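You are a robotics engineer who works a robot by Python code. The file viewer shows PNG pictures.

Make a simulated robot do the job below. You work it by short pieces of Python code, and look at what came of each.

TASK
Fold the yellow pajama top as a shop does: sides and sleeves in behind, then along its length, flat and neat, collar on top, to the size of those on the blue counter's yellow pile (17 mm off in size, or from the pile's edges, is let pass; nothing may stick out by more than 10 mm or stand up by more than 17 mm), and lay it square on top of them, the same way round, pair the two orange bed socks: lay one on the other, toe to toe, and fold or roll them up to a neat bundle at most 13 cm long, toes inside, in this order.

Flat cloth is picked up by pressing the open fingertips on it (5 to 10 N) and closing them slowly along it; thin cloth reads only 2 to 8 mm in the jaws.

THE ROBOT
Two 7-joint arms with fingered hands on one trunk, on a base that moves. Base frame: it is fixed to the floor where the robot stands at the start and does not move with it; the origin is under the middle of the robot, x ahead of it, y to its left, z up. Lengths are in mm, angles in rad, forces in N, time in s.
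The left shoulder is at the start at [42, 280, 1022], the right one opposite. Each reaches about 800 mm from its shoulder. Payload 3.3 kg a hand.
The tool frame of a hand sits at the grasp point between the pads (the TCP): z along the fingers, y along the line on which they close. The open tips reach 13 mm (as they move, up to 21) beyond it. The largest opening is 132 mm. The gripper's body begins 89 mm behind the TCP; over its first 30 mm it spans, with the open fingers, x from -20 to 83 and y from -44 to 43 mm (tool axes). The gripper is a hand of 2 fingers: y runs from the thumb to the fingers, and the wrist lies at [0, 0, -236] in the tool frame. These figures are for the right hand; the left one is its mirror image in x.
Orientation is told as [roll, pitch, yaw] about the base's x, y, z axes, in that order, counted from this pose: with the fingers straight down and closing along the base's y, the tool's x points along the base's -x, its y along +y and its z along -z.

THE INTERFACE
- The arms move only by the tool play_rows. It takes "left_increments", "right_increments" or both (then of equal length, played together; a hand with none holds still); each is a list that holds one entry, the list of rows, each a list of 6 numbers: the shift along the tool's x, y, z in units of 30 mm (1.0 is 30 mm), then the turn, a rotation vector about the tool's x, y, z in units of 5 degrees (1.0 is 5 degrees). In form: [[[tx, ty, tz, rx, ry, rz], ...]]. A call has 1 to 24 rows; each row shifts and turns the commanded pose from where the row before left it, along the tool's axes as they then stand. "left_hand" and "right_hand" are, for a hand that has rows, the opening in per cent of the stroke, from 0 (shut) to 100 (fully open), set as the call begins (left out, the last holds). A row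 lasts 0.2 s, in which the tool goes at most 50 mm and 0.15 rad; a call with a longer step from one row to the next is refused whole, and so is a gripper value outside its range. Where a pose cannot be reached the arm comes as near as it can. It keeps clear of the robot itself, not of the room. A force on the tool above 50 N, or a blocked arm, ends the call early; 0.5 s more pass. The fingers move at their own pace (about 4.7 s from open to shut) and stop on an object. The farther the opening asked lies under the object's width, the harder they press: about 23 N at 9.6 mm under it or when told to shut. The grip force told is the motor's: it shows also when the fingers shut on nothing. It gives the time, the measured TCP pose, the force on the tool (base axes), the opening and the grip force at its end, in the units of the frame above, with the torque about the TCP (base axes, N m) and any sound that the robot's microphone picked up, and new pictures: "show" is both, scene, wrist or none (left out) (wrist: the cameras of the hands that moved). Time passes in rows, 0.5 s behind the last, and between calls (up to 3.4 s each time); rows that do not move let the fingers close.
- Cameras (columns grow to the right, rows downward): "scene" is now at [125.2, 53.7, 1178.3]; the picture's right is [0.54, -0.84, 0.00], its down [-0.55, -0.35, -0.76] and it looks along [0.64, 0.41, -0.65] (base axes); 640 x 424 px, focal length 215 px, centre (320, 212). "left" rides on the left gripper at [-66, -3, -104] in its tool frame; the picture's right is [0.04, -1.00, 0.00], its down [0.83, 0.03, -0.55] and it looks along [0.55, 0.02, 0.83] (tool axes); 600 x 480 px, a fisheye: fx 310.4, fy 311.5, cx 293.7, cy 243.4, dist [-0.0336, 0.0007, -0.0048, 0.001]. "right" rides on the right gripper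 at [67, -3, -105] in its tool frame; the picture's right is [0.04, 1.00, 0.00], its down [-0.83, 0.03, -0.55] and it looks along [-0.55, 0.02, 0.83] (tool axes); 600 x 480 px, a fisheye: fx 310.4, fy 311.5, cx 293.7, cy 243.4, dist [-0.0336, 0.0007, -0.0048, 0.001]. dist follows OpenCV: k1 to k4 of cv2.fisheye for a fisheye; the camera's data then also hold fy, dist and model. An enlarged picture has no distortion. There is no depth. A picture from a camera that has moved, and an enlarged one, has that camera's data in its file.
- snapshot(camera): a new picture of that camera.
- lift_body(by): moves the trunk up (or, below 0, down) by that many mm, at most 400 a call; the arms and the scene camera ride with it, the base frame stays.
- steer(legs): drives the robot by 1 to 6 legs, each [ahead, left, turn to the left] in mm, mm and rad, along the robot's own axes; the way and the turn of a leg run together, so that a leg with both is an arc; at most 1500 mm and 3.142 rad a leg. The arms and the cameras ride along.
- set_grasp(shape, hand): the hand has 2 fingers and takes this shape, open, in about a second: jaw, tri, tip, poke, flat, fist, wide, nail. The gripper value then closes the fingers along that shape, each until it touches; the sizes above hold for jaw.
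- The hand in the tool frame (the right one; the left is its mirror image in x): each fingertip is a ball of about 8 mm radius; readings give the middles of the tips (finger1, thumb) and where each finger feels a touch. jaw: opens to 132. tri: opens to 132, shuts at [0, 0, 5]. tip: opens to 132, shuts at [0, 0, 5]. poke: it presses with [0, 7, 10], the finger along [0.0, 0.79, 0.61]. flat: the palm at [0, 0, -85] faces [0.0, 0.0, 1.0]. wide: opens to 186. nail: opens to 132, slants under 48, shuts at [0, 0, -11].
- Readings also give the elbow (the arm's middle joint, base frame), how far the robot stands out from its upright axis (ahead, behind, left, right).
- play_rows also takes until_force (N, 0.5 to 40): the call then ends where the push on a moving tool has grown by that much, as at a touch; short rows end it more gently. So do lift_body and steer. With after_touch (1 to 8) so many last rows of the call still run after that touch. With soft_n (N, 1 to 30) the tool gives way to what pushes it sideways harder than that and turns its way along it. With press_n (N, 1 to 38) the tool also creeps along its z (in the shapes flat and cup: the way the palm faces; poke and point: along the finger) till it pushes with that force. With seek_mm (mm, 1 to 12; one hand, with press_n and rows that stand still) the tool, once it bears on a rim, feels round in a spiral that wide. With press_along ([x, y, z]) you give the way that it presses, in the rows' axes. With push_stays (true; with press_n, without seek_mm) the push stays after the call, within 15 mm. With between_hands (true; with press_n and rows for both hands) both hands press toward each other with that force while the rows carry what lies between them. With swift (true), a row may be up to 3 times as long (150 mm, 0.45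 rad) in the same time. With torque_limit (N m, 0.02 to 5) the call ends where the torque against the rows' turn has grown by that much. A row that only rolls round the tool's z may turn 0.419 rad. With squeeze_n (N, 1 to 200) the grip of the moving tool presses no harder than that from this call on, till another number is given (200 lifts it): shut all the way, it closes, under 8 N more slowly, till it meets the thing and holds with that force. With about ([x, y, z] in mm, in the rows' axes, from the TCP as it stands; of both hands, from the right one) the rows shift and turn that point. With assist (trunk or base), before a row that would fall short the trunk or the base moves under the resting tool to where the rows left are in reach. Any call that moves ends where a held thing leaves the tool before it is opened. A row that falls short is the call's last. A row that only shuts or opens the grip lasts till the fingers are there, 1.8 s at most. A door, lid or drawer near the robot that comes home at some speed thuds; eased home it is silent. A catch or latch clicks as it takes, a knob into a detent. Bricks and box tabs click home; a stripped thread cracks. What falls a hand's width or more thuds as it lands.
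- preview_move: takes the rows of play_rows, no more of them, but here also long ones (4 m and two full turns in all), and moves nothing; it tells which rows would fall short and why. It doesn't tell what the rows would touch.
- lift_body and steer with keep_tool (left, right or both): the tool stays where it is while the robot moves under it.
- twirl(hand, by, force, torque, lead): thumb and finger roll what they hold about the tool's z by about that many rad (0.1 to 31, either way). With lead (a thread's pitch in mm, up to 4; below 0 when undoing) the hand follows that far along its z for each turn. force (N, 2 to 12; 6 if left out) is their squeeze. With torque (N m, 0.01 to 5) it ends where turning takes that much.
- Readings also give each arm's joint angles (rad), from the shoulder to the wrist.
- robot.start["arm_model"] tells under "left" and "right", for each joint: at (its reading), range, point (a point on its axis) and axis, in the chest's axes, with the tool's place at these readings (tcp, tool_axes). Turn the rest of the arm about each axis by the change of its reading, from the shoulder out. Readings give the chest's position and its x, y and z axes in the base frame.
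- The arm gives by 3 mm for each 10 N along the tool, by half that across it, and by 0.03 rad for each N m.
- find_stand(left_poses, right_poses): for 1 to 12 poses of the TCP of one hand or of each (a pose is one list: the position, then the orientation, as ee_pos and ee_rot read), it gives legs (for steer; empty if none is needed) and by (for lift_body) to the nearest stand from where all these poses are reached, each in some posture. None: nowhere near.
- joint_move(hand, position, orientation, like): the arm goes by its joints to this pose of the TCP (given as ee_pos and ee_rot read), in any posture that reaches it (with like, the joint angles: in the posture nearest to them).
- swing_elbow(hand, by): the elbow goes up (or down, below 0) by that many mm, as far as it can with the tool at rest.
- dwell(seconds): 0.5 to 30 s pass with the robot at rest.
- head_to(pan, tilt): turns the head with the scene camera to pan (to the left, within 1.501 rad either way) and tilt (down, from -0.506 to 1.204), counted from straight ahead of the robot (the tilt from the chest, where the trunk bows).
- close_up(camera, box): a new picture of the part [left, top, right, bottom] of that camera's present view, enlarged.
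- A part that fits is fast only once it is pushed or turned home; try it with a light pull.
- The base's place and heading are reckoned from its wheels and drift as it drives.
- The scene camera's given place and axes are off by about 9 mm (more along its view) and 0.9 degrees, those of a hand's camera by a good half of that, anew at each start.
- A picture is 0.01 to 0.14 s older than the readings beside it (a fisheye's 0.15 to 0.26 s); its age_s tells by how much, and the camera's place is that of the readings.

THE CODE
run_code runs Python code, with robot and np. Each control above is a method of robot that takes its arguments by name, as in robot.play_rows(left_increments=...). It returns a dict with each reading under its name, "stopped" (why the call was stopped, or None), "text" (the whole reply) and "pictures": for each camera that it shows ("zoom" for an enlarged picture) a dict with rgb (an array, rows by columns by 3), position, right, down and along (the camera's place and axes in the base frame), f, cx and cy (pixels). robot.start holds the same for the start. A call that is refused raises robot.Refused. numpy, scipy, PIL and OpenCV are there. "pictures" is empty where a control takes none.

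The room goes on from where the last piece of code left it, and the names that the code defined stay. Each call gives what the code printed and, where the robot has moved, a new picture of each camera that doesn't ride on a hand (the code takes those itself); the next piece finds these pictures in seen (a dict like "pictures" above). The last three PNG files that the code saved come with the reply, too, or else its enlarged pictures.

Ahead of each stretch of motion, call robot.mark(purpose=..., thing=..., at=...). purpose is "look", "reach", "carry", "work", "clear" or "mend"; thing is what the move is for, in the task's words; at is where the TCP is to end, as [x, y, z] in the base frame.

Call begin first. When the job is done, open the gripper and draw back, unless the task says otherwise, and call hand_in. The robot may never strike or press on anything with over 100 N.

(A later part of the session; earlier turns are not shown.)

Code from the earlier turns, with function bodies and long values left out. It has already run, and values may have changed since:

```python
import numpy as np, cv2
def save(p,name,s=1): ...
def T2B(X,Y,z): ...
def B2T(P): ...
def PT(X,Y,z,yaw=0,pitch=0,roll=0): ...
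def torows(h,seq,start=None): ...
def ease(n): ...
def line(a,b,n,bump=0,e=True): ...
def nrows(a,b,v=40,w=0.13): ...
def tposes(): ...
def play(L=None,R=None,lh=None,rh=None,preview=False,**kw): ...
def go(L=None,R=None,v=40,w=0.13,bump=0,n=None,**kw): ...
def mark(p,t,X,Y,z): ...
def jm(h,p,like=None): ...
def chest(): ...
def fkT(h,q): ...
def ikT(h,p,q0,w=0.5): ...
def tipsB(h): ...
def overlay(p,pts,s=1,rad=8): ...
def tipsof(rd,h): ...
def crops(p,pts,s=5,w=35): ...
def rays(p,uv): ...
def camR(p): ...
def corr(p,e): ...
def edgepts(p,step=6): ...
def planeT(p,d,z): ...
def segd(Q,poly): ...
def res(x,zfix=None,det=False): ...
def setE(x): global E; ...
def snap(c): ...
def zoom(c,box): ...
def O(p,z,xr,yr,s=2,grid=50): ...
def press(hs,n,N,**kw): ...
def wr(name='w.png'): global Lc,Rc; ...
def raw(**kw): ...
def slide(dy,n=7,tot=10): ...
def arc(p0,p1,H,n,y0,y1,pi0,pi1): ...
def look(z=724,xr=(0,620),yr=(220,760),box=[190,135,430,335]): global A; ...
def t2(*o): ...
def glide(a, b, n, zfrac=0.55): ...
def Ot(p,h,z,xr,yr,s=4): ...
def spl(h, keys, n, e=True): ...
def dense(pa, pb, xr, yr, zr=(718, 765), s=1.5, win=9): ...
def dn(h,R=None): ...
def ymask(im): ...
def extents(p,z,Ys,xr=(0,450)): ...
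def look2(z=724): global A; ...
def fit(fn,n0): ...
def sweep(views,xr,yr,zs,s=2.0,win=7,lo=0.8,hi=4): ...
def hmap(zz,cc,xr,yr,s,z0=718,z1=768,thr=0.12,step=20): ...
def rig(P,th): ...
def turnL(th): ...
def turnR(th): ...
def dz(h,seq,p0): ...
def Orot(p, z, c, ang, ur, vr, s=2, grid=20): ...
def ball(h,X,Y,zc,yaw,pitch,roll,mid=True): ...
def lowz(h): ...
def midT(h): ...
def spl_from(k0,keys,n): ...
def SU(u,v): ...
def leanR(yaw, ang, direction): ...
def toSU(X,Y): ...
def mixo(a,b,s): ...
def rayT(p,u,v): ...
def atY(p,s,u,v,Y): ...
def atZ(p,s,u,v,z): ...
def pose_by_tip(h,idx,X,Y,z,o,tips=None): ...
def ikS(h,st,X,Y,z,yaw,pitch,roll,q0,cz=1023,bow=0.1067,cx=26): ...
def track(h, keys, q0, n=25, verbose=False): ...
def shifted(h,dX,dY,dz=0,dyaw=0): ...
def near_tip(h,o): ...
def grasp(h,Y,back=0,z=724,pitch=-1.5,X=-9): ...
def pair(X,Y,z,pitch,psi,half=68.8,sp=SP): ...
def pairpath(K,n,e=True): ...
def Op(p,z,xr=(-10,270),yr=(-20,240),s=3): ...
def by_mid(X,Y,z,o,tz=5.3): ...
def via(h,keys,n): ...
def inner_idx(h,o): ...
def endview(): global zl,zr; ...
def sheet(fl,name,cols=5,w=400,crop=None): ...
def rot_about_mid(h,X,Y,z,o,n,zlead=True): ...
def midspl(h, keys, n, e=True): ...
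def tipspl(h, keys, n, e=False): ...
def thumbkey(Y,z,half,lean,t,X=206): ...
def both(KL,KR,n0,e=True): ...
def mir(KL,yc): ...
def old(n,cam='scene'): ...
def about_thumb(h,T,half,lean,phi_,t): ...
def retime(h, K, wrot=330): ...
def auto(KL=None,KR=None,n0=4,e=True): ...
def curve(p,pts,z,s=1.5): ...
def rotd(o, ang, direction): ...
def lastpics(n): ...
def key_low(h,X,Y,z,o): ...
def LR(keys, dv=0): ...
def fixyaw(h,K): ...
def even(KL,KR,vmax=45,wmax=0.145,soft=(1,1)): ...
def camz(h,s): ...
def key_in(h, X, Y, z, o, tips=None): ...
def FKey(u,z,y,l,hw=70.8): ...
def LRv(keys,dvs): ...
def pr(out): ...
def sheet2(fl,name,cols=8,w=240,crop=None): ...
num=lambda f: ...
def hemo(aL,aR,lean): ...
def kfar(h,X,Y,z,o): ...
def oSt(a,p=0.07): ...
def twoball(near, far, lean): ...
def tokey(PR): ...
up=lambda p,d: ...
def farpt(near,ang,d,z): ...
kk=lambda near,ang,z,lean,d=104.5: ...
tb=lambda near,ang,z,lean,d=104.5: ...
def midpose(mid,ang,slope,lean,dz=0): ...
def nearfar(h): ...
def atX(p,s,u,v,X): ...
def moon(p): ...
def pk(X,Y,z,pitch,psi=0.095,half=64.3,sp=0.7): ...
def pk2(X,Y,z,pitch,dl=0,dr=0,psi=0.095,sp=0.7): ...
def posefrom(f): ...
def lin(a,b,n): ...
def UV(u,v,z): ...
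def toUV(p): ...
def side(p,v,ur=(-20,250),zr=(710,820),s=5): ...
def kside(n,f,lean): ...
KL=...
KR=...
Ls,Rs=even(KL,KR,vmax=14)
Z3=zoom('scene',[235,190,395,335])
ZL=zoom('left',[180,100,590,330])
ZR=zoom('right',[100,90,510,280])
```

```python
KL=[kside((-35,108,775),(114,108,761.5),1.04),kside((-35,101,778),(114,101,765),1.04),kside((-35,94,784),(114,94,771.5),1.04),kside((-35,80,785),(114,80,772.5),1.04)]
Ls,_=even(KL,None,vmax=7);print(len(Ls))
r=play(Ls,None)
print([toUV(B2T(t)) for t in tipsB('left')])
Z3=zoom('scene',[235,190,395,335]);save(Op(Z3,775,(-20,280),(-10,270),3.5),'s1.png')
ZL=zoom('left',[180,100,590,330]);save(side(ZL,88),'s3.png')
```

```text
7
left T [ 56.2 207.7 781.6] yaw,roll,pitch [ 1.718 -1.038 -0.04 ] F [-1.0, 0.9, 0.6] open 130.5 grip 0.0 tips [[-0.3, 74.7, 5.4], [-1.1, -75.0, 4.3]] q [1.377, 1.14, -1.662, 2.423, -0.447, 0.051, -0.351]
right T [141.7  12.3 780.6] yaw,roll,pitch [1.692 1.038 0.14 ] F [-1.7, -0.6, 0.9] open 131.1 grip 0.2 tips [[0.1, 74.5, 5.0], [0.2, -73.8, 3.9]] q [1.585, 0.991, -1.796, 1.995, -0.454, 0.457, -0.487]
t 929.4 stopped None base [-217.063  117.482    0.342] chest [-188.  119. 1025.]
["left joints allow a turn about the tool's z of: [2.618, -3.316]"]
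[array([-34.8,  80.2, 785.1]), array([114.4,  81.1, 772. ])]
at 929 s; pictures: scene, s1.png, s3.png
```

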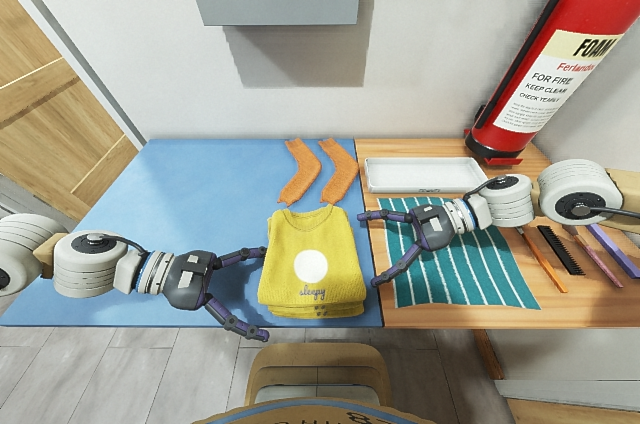

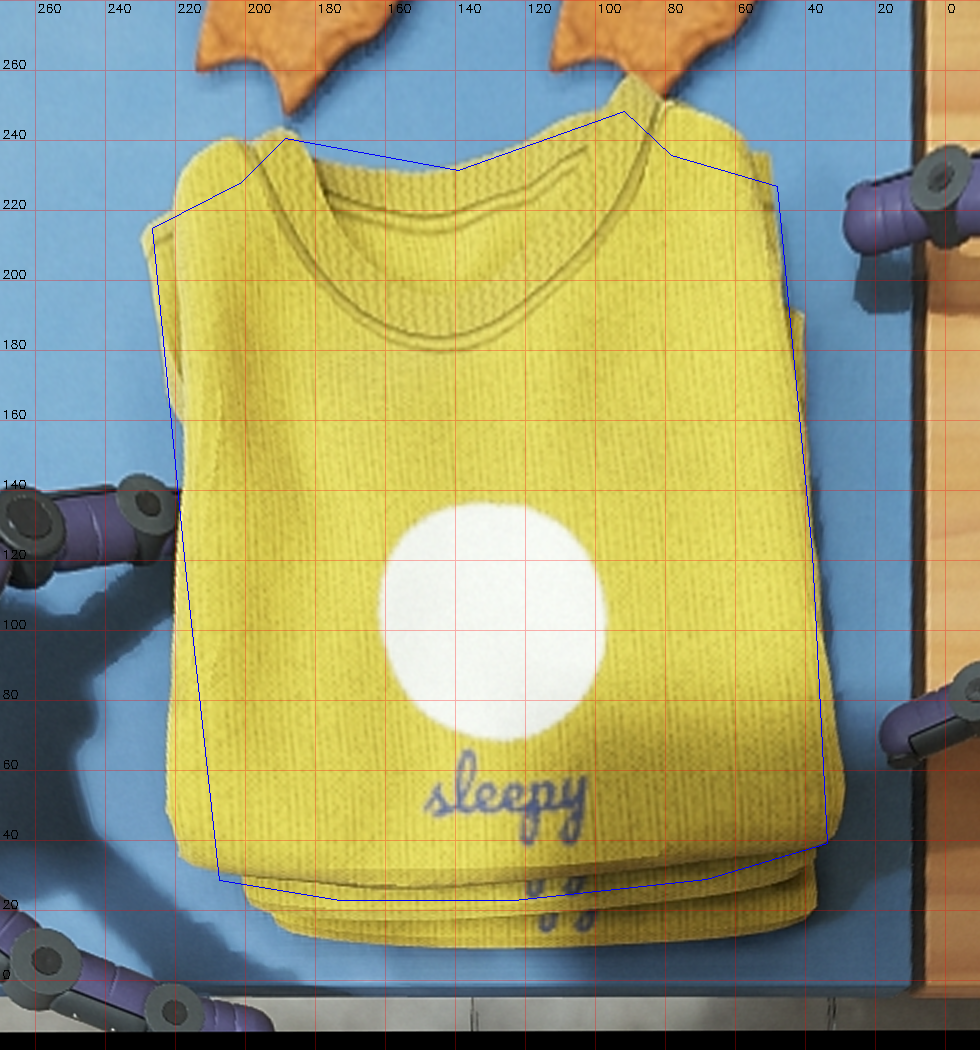

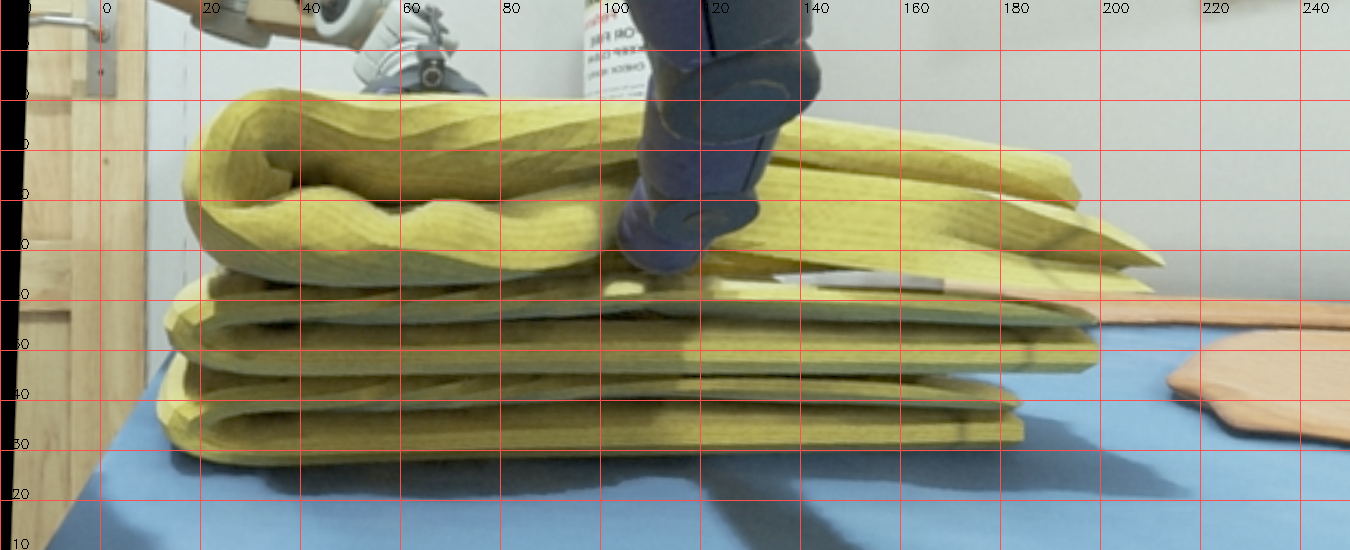

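```python
KL=[kside((-35,96,783),(114,96,771),1.04),kside((-33,115,783),(116,115,771),1.04),kside((0,124,790),(149,124,786),1.04),kside((30,120,796),(179,120,803),1.04)]
Ls,_=even(KL,None,vmax=14);print(len(Ls))
r=play(Ls,None)
print([toUV(B2T(t)) for t in tipsB('left')])
Z3=zoom('scene',[235,190,395,335]);save(Op(Z3,775,(-20,280),(-10,270),3.5),'s1.png')
ZL=zoom('left',[100,60,510,300]);save(side(ZL,92),'s3.png')
```

```text
9
left T [116.9 253.2 802.6] yaw,roll,pitch [ 1.725 -1.035 -0.187] F [-0.8, -0.2, 0.2] open 130.2 grip 0.0 tips [[-0.3, 74.7, 5.4], [-1.1, -75.0, 4.3]] q [1.435, 1.236, -1.578, 2.271, -0.497, 0.26, -0.48]
right T [141.9  12.4 780.6] yaw,roll,pitch [1.696 1.037 0.144] F [-1.3, -0.8, 0.7] open 131.1 grip 0.0 tips [[0.1, 74.5, 5.0], [0.2, -73.8, 3.9]] q [1.585, 0.991, -1.796, 1.995, -0.454, 0.457, -0.487]
t 931.6 stopped None base [-217.063  117.482    0.342] chest [-187.  119. 1025.]
["left joints allow a turn about the tool's z of: [2.443, -3.491]"]
[array([ 29.5, 120.5, 795.6]), array([179. , 122. , 803.5])]
at 932 s; pictures: scene, s1.png, s3.png
```

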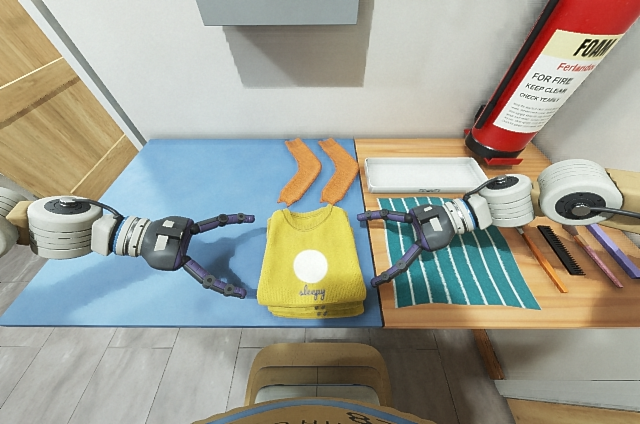

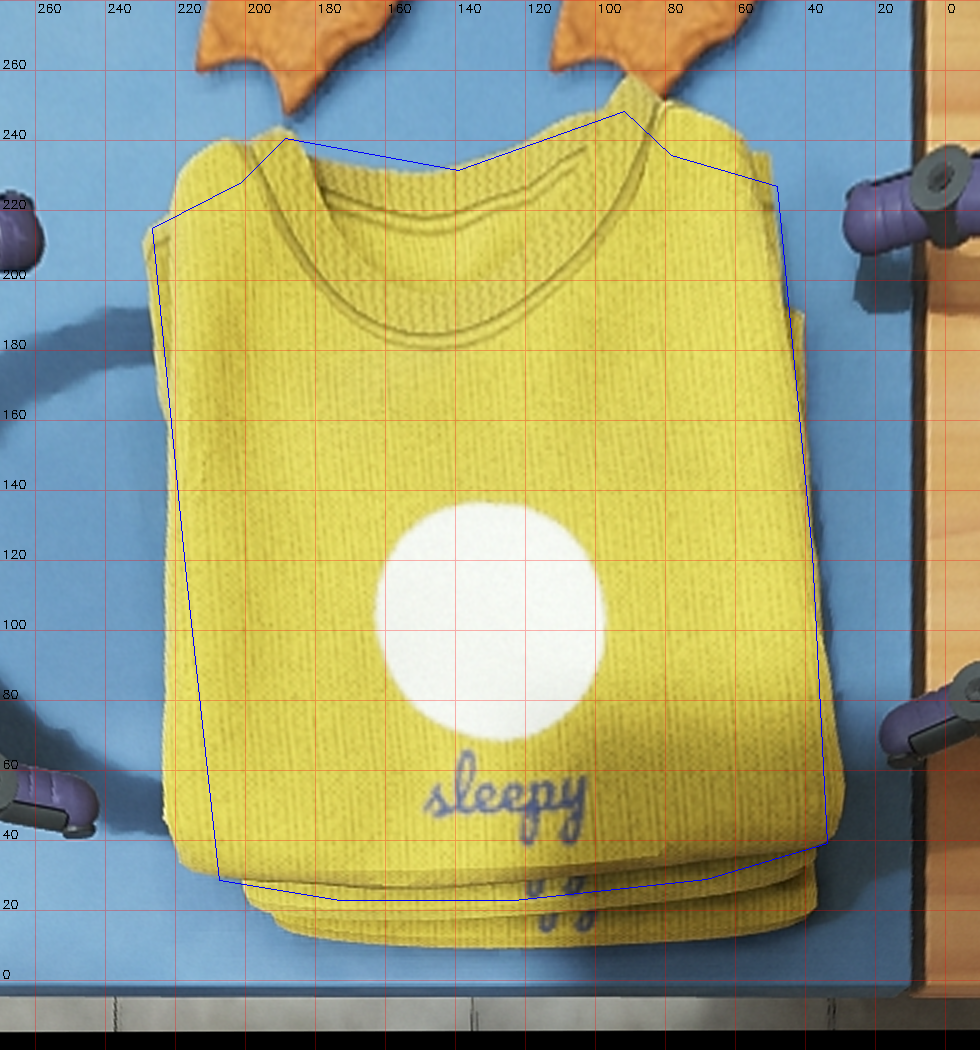

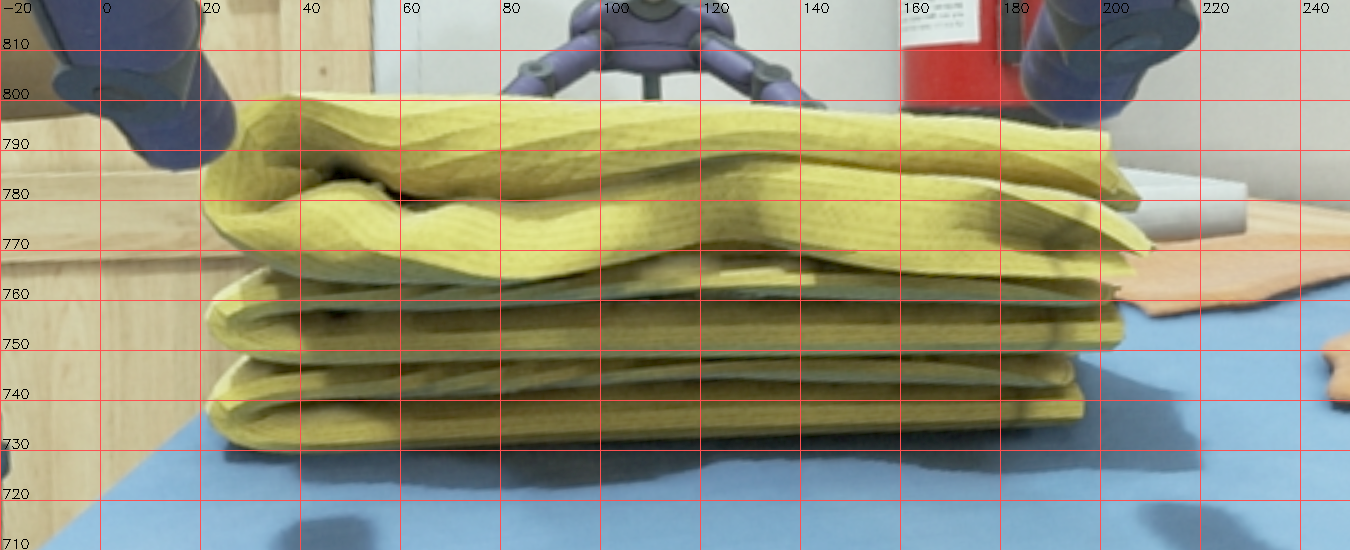

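```python
KL=[kside((31,104,810),(180,104,816),0.92),kside((32,84,812),(181,84,818),0.8),kside((30,83,795),(179,83,810),0.8),kside((25,81,780),(173,81,802),0.8)]
Ls,_=even(KL,None,vmax=9);print(len(Ls))
r=play(Ls,None)
print([toUV(B2T(t)) for t in tipsB('left')])
Z3=zoom('scene',[235,190,395,335]);save(Op(Z3,775,(-20,280),(-10,270),3.5),'s1.png')
ZL=zoom('left',[100,60,510,300]);save(side(ZL,92),'s3.png')
```

```text
9
left T [114.6 212.7 794.8] yaw,roll,pitch [ 1.686 -0.79  -0.227] F [0.0, 0.7, 1.4] open 130.2 grip 0.0 tips [[-0.3, 74.7, 5.4], [-1.1, -75.0, 4.3]] q [1.621, 0.974, -1.593, 2.409, -0.73, -0.106, -0.197]
right T [141.9  12.1 780.6] yaw,roll,pitch [1.696 1.037 0.144] F [-1.1, -0.8, 0.7] open 131.1 grip 0.0 tips [[0.1, 74.5, 5.0], [0.2, -73.8, 3.9]] q [1.585, 0.993, -1.796, 1.995, -0.454, 0.457, -0.487]
t 933.6 stopped None base [-217.063  117.482    0.342] chest [-187.  119. 1025.]
["left joints allow a turn about the tool's z of: [2.793, -3.142]"]
[array([ 25.2,  80.9, 780.1]), array([173.2,  82.8, 801.9])]
at 934 s; pictures: scene, s1.png, s3.png
```

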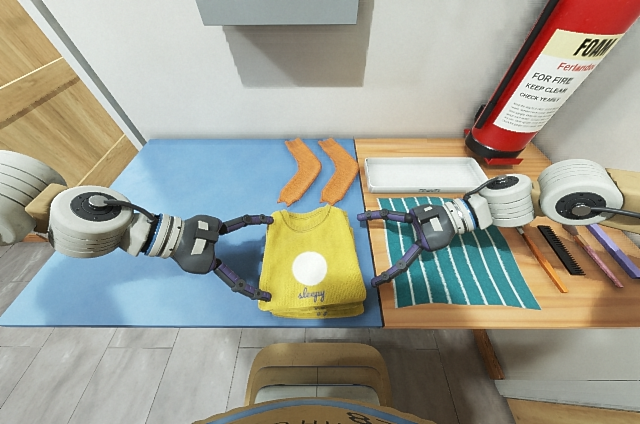

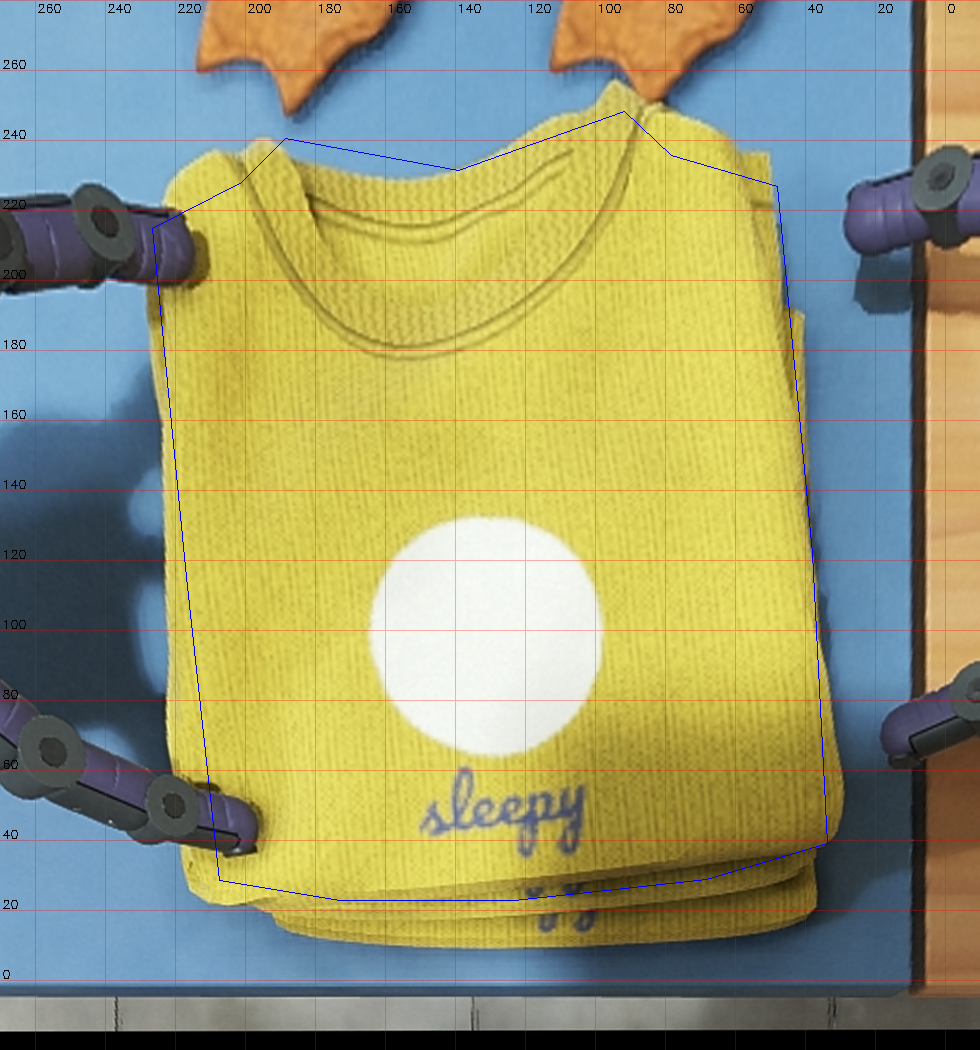

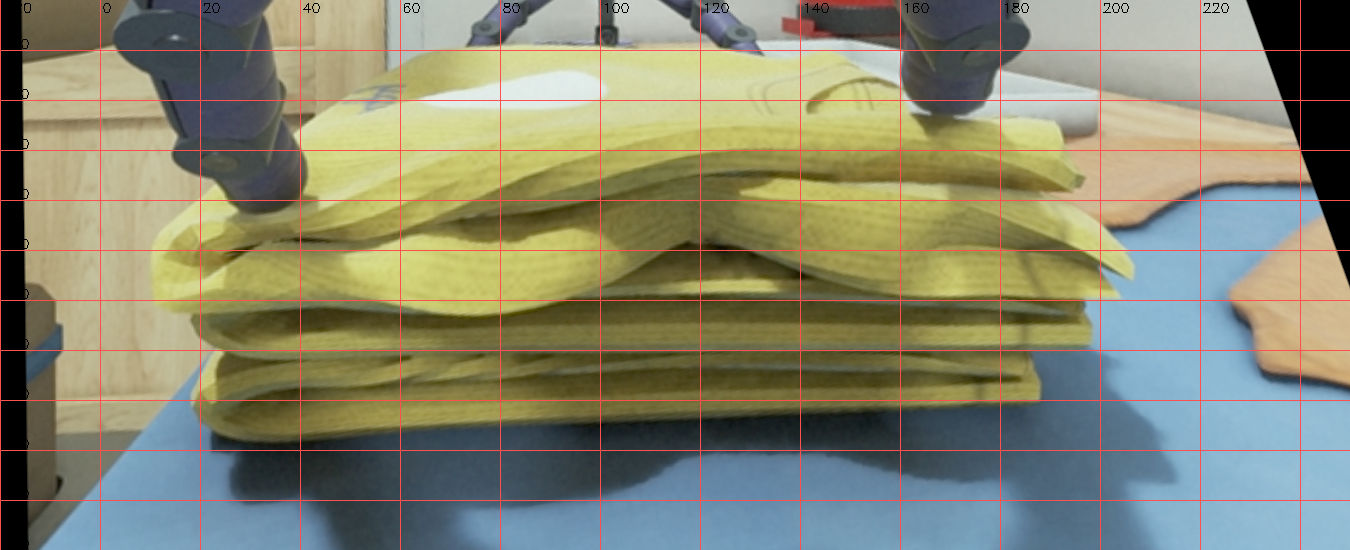

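```python
KL=[kside((25,81,795),(173,81,812),0.8),kside((26,86,812),(175,86,820),0.84),kside((34,116,812),(183,116,812),0.98),kside((40,135,800),(189,135,800),1.1)]
mark('clear','yellow pajama top',*KL[-1][:3])
Ls,_=even(KL,None,vmax=14);print(len(Ls))
r=play(Ls,None)
print([toUV(B2T(t)) for t in tipsB('left')])
Z3=zoom('scene',[235,190,395,335]);save(Op(Z3,775,(-20,280),(-10,270),3.5),'s1.png')
ZL=zoom('left',[130,100,480,330]);ZR=zoom('right',[100,90,510,280]);save(np.vstack([side(ZL,92),side(ZR,-85)]),'s3.png');print(toUV(B2T(np.array(ZL['position']))))
```

```text
7
left T [126.9 268.8 801.5] yaw,roll,pitch [ 1.732 -1.095 -0.146] F [-0.4, 0.0, 0.6] open 131.4 grip 0.1 tips [[-0.3, 74.7, 5.4], [-1.1, -75.0, 4.3]] q [1.417, 1.253, -1.597, 2.166, -0.464, 0.408, -0.508]
right T [141.9  12.4 780.6] yaw,roll,pitch [1.696 1.037 0.144] F [-1.3, -0.7, 1.0] open 131.1 grip 0.0 tips [[0.1, 74.5, 5.0], [0.2, -73.8, 3.9]] q [1.585, 0.993, -1.796, 1.995, -0.454, 0.457, -0.487]
t 935.5 stopped None base [-217.063  117.482    0.342] chest [-187.  119. 1025.]
["left joints allow a turn about the tool's z of: [2.443, -3.491]"]
[array([ 40.4, 135.5, 798.6]), array([190.1, 136.1, 798.7])]
[119.8 275.8 791.8]
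at 936 s; pictures: scene, s1.png, s3.png
```

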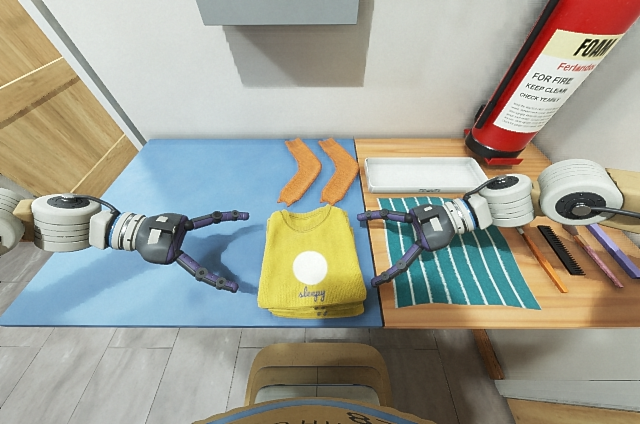

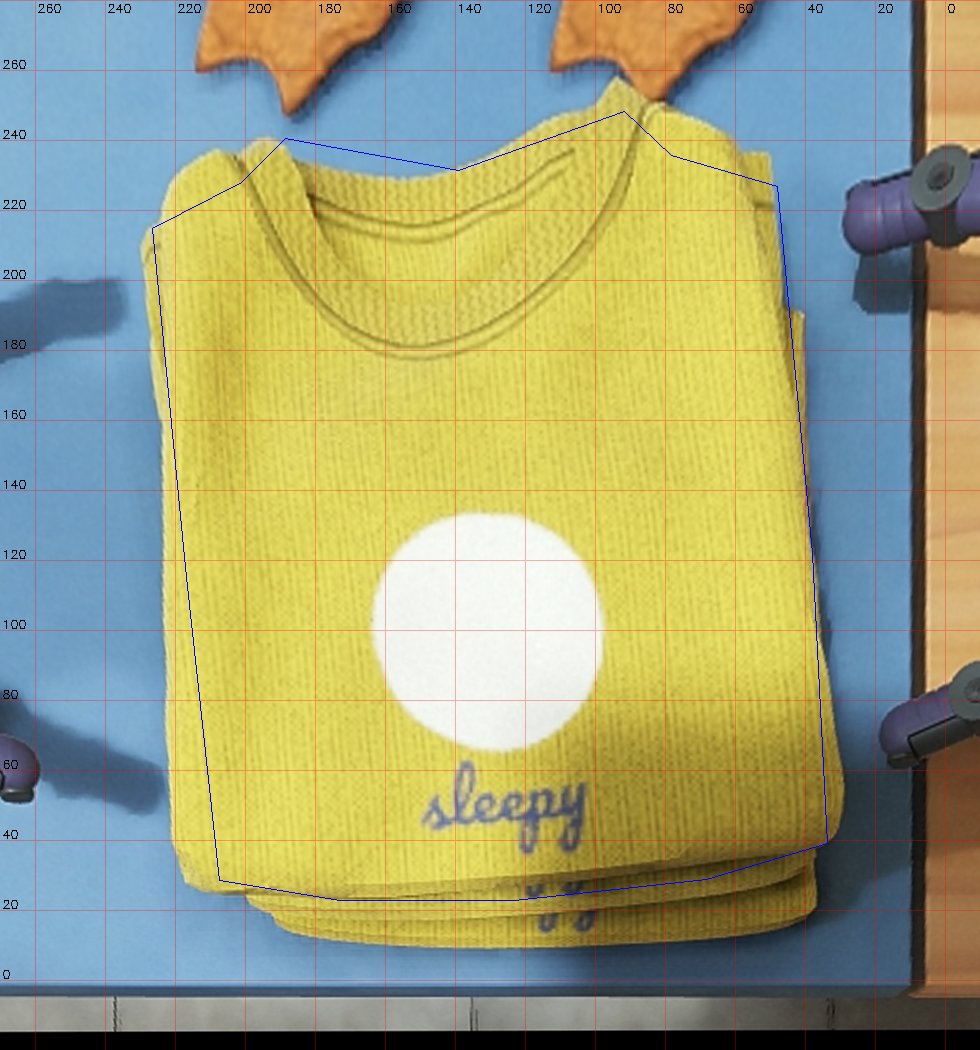

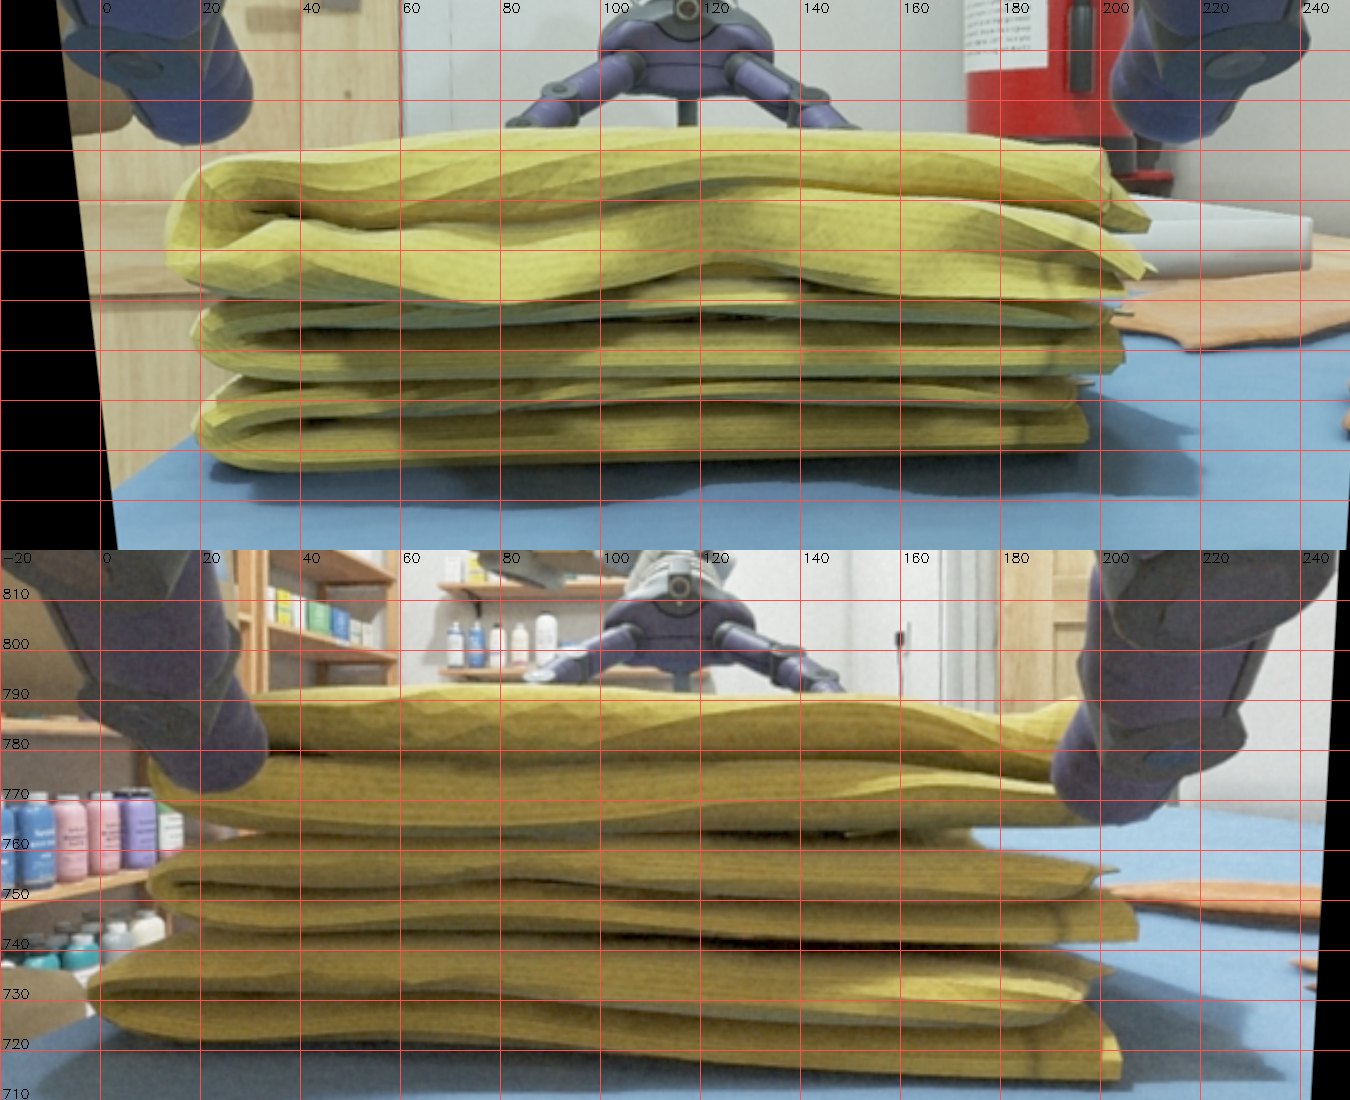

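```python
Zc=zoom('scene',[255,195,365,265]);save(Zc,'s1.png',1.8)
ZL=zoom('left',[370,160,470,280]);ZR=zoom('right',[120,150,220,270]);save(np.hstack([np.clip(255*(ZL['rgb']/255.)**0.7,0,255).astype(np.uint8),np.clip(255*(ZR['rgb']/255.)**0.6,0,255).astype(np.uint8)]),'s2.png',1.4)
```

```text
at 936 s; pictures: s1.png, s2.png
```

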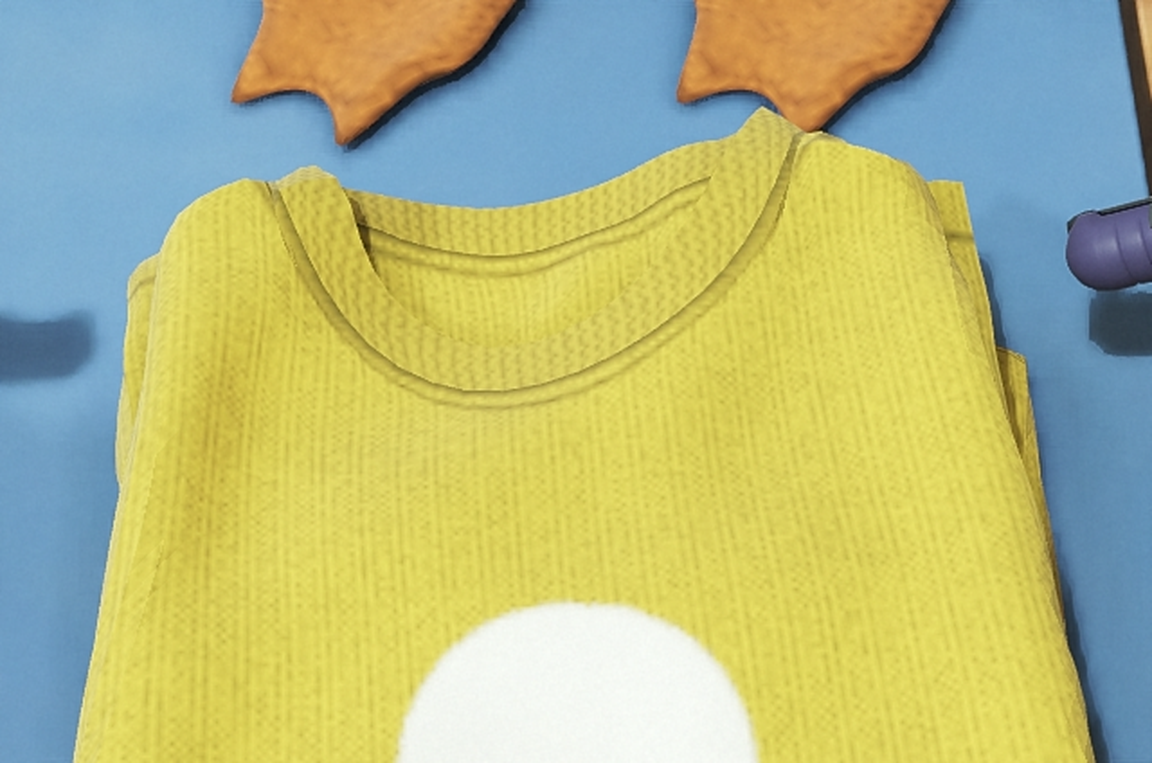

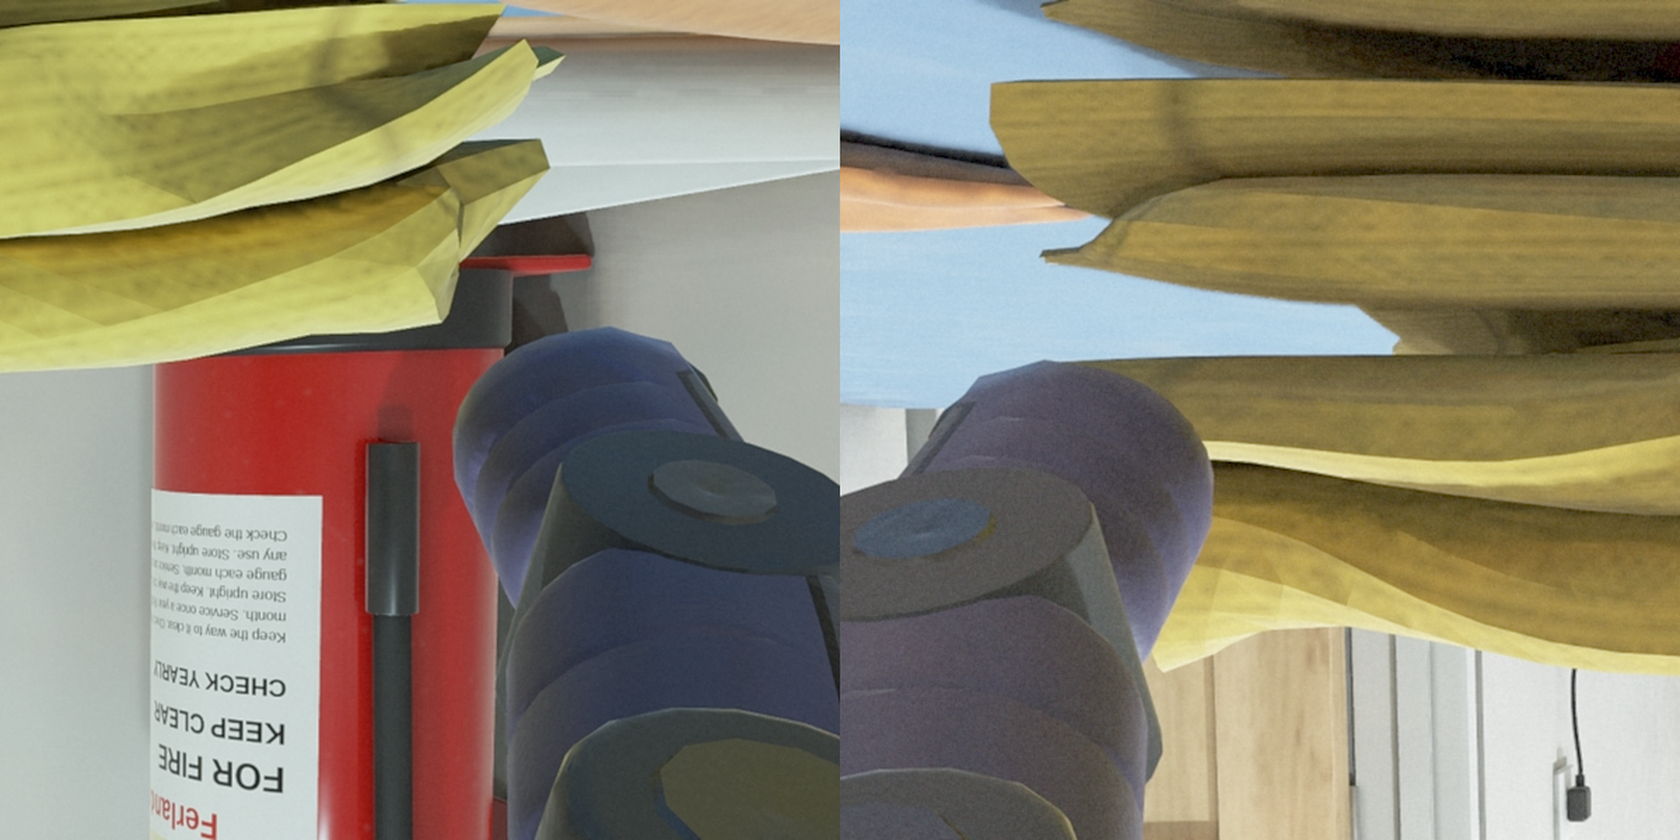

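```python
for nm,a,b in [('L hem corner',(130,278),(526,40)),('L hem corner b',(130,278),(504,5)),('L hem 2',(157,255),(565,57)),('L sh corner',(178,218),(462,205)),('L sh corner b',(178,218),(440,165)),('L sh top',(245,180),(444,322)),('L col',(318,168),(550,165))]:
    p,e=t2((Zc,1.8,*a),(ZL,1.4,*b));print(nm,p,toUV(p),e)
for nm,a,z in [('R hem',(963,182),772),('R sh corner',(930,180),781),('R sh corner',(930,180),787),('R sh',(905,162),787),('R edge',(945,240),782),('R col',(763,107),788),('L edge',(160,255),783),('L edge',(140,340),783),('L low',(117,450),768),('L low',(124,340),768)]:
    p=atZ(Zc,1.8,*a,z);print(nm,p,toUV(p))
```

```text
L hem corner [219.2 233.2 764.2] [204.4  97.2 764.2] [1.3 1.3]
L hem corner b [218.7 233.  762. ] [203.9  97.  762. ] [0.5 0.5]
L hem 2 [225.5 228.2 764.9] [210.3  91.7 764.9] [1.8 1.8]
L sh corner [222.4 219.8 779.1] [206.5  83.6 779.1] [0.5 0.5]
L sh corner b [222.  219.6 776.3] [206.1  83.4 776.3] [2.5 2.5]
L sh top [227.  205.1 789.3] [210.   68.5 789.3] [1.5 1.5]
L col [244.7 193.7 771.7] [226.7  55.8 771.7] [1.9 1.9]
R hem [238.4  49.3 772. ] [209.2 -87.7 772. ]
R sh corner [231.8  57.8 781. ] [203.3 -78.7 781. ]
R sh corner [227.1  58.6 787. ] [198.7 -77.5 787. ]
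R sh [232.1  63.6 787. ] [204.  -72.9 787. ]
R edge [214.9  55.8 782. ] [186.3 -79.4 782. ]
R col [246.6  93.9 788. ] [220.9 -43.8 788. ]
L edge [210.1 221.3 783. ] [194.4  86.  783. ]
L edge [188.6 222.3 783. ] [173.   88.7 783. ]
L low [171.5 227.4 768. ] [156.4  95.1 768. ]
L low [198.7 230.1 768. ] [183.7  95.7 768. ]
at 936 s; pictures: none, as the robot has not moved
```

```python
def kfarside(f,dv,dz,lean,d=149.3):
    du=np.sqrt(d*d-dv*dv-dz*dz);return kside((f[0]-du,f[1]+dv,f[2]+dz),f,lean)
KL=[kfarside((198,122,772),8,10,1.06),kfarside((199,108,762.5),14,14,1.04),kfarside((199,101,765),18,14,1.04),kfarside((198,94,770),22,14,1.04),kfarside((197,81,770.5),30,14,1.04)]
KR=[kfarside((200,-110,771),-4,6,-1.04),kfarside((208,-101,768),-12,9,-1.04),kfarside((207,-95,769),-16,9,-1.04),kfarside((205,-88,770.5),-21,9,-1.04),kfarside((202,-79,770.5),-28,9,-1.04)]
Ls,Rs=even(KL,KR,vmax=9);print(len(Ls))
r=play(Ls,Rs,preview=True)
if 'every row' in r['text']:
    mark('work','yellow pajama top',*KL[-1][:3])
    r=play(Ls,Rs)
    for h in('left','right'):print(h,[toUV(B2T(t)) for t in tipsB(h)])
    Z3=zoom('scene',[235,190,395,335]);save(Op(Z3,775,(-20,280),(-10,270),3.5),'s1.png')
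    ZL=zoom('left',[100,100,510,330]);ZR=zoom('right',[100,90,510,280]);save(np.vstack([side(ZL,88),side(ZR,-82)]),'s3.png')
```

```text
8
every row is in reach
left fingertips at the last pose, as now bent (base frame): [[400.0, 272.0, 785.0], [544.0, 304.0, 771.0]]
right fingertips at the last pose, as now bent (base frame): [[492.0, 73.0, 779.0], [614.0, 157.0, 771.0]]
left T [140.1 230.2 780.5] yaw,roll,pitch [ 1.344 -1.022  0.294] F [-0.3, 0.4, 0.6] open 131.4 grip 0.1 tips [[-0.3, 74.7, 5.4], [-1.1, -75.0, 4.3]] q [1.504, 0.956, -1.656, 1.906, -0.602, 0.564, -0.52]
right T [159.9  33.3 777.7] yaw,roll,pitch [2.044 0.961 0.463] F [-1.7, -1.0, 0.8] open 131.1 grip 0.0 tips [[0.1, 74.5, 5.0], [0.2, -73.8, 3.9]] q [1.637, 0.759, -1.826, 1.707, -0.55, 0.71, -0.592]
t 937.6 stopped None base [-217.063  117.482    0.342] chest [-187.  119. 1025.]
["left joints allow a turn about the tool's z of: [2.618, -3.665]", "right joints allow a turn about the tool's z of: [3.84, -2.618]"]
left [array([ 51.2, 110.5, 784.9]), array([197.6,  82.8, 770. ])]
right [array([  55.7, -107.2,  779.7]), array([201.3, -80.7, 770.9])]
at 938 s; pictures: scene, s1.png, s3.png
```

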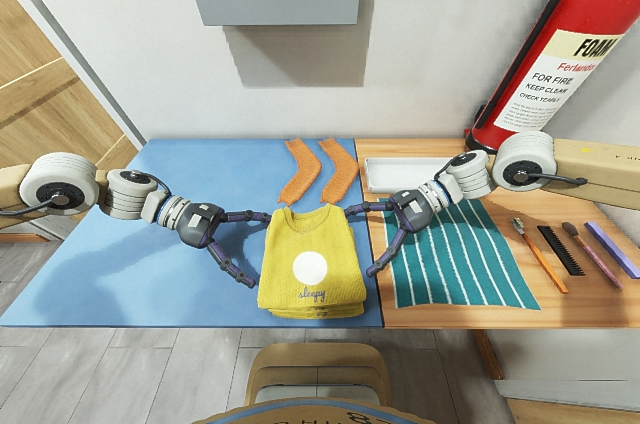

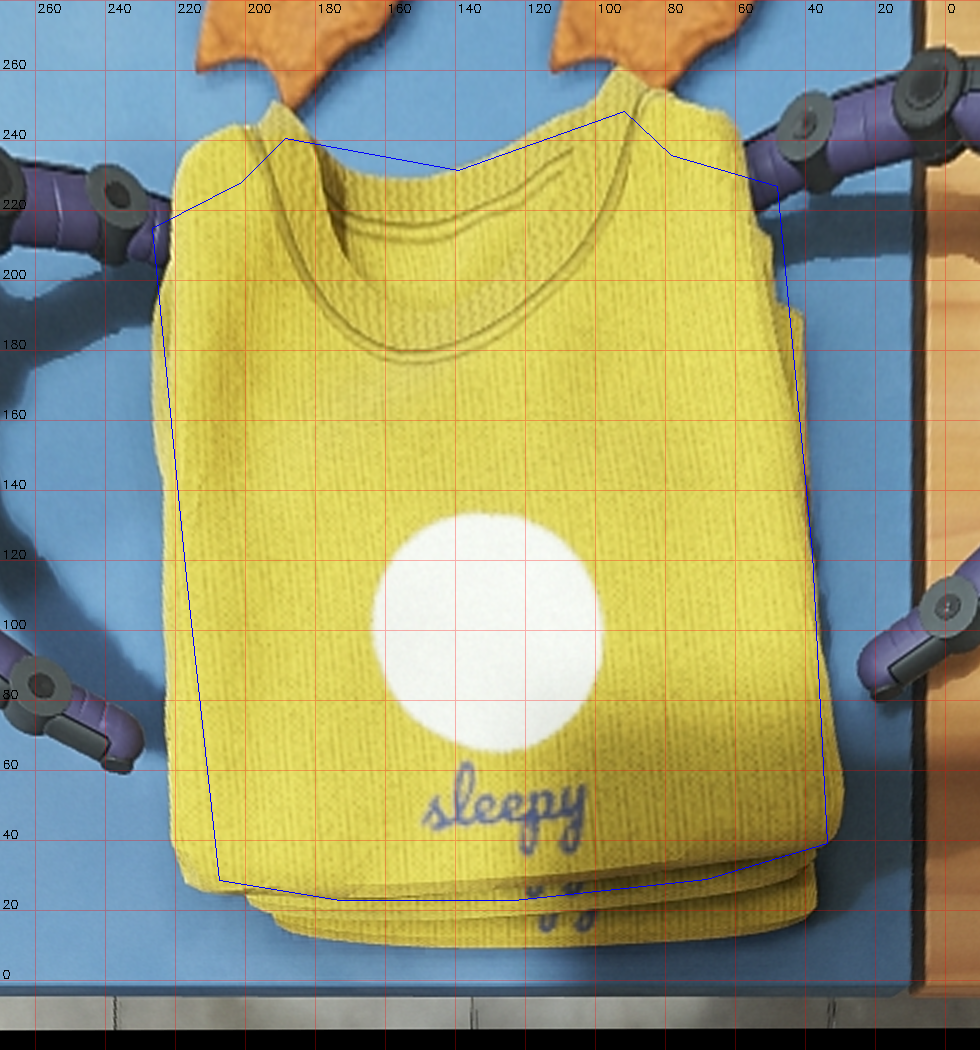

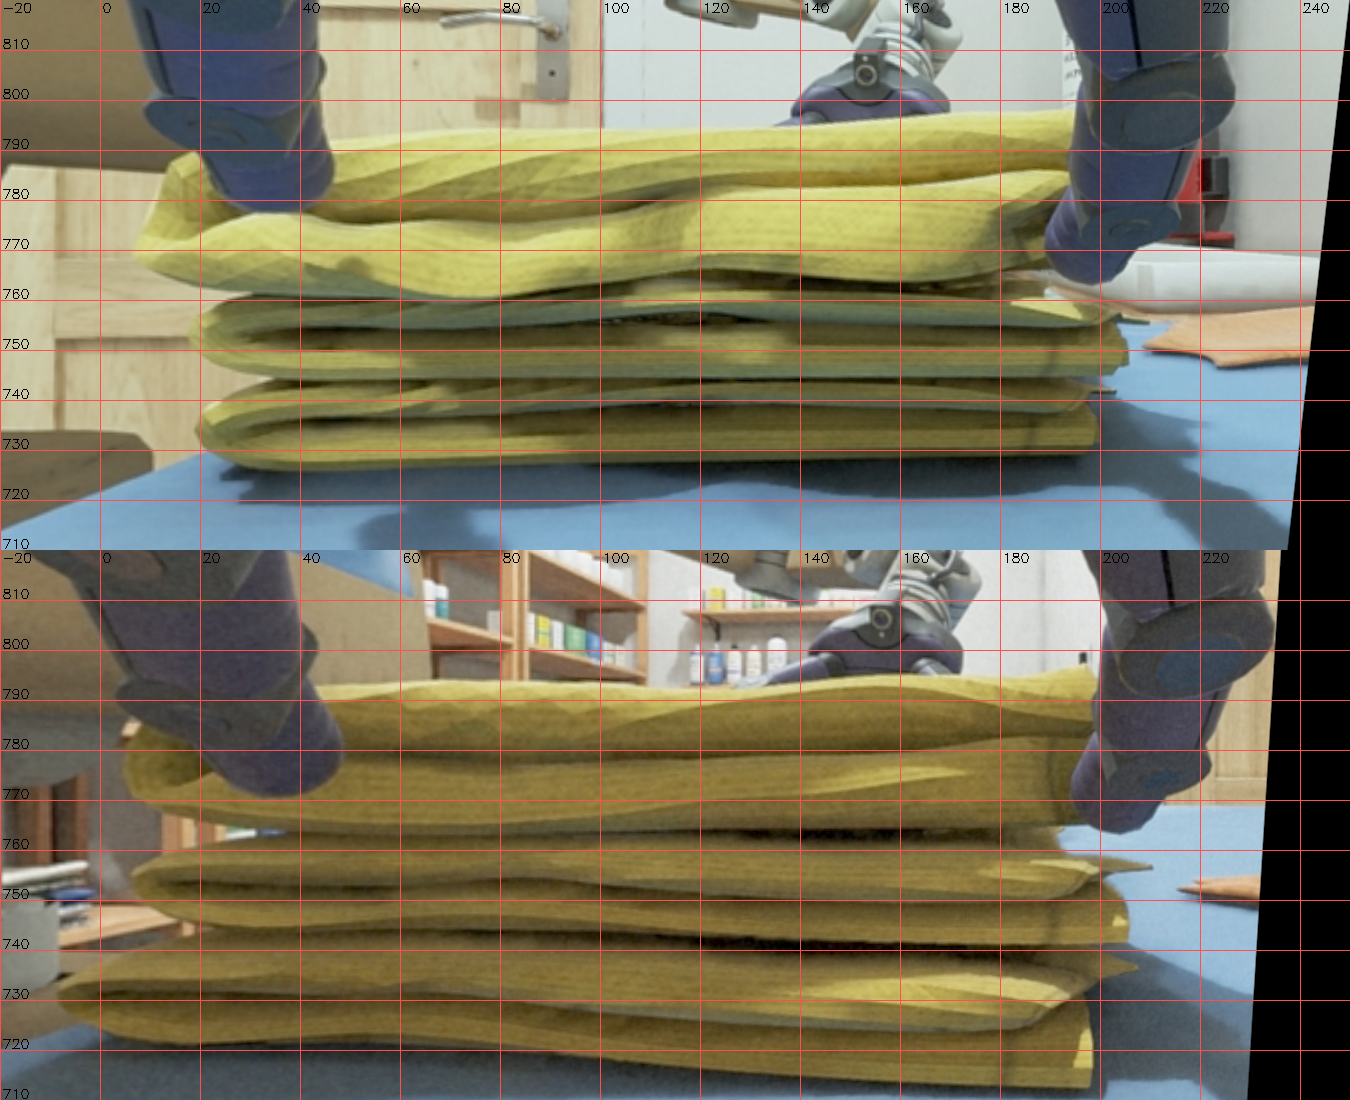

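```python
KL=[kfarside((197,96,770),26,14,1.04),kfarside((194,116,772),16,12,1.04),kfarside((184,142,795),4,4,1.08)]
KR=[kfarside((202,-95,770.5),-24,9,-1.04),kfarside((198,-114,773),-15,9,-1.04),kfarside((186,-138,797),-4,4,-1.08)]
mark('clear','yellow pajama top',*KL[-1][:3])
Ls,Rs=even(KL,KR,vmax=14);print(len(Ls))
r=play(Ls,Rs)
Z3=zoom('scene',[235,190,395,335]);save(Op(Z3,775,(-20,280),(-10,270),3.5),'s1.png')
Zc=zoom('scene',[255,195,365,265]);save(Zc,'s2.png',1.8)
ZL=zoom('left',[130,100,480,330]);ZR=zoom('right',[120,90,470,320]);save(np.vstack([side(ZL,90),side(ZR,-85)]),'s3.png');print(toUV(B2T(np.array(ZL['position']))),toUV(B2T(np.array(ZR['position']))))
```

```text
6
left T [121.2 277.3 799.8] yaw,roll,pitch [ 1.68  -1.078 -0.071] F [-0.6, 0.4, 0.9] open 131.4 grip 0.1 tips [[-0.3, 74.7, 5.4], [-1.1, -75.0, 4.3]] q [1.452, 1.264, -1.616, 2.152, -0.504, 0.454, -0.508]
right T [145.8 -15.1 801. ] yaw,roll,pitch [1.808 1.072 0.232] F [-1.2, -0.6, 1.2] open 131.1 grip 0.0 tips [[0.1, 74.5, 5.0], [0.2, -73.8, 3.9]] q [1.613, 1.051, -1.775, 1.934, -0.497, 0.628, -0.557]
t 939.2 stopped None base [-216.969  117.449    0.342] chest [-187.  119. 1025.]
["left joints allow a turn about the tool's z of: [2.443, -3.491]", "right joints allow a turn about the tool's z of: [3.665, -2.618]"]
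[117.4 284.7 793. ] [ 123.5 -269.8  795.7]
at 939 s; pictures: scene, s1.png, s2.png, s3.png
```

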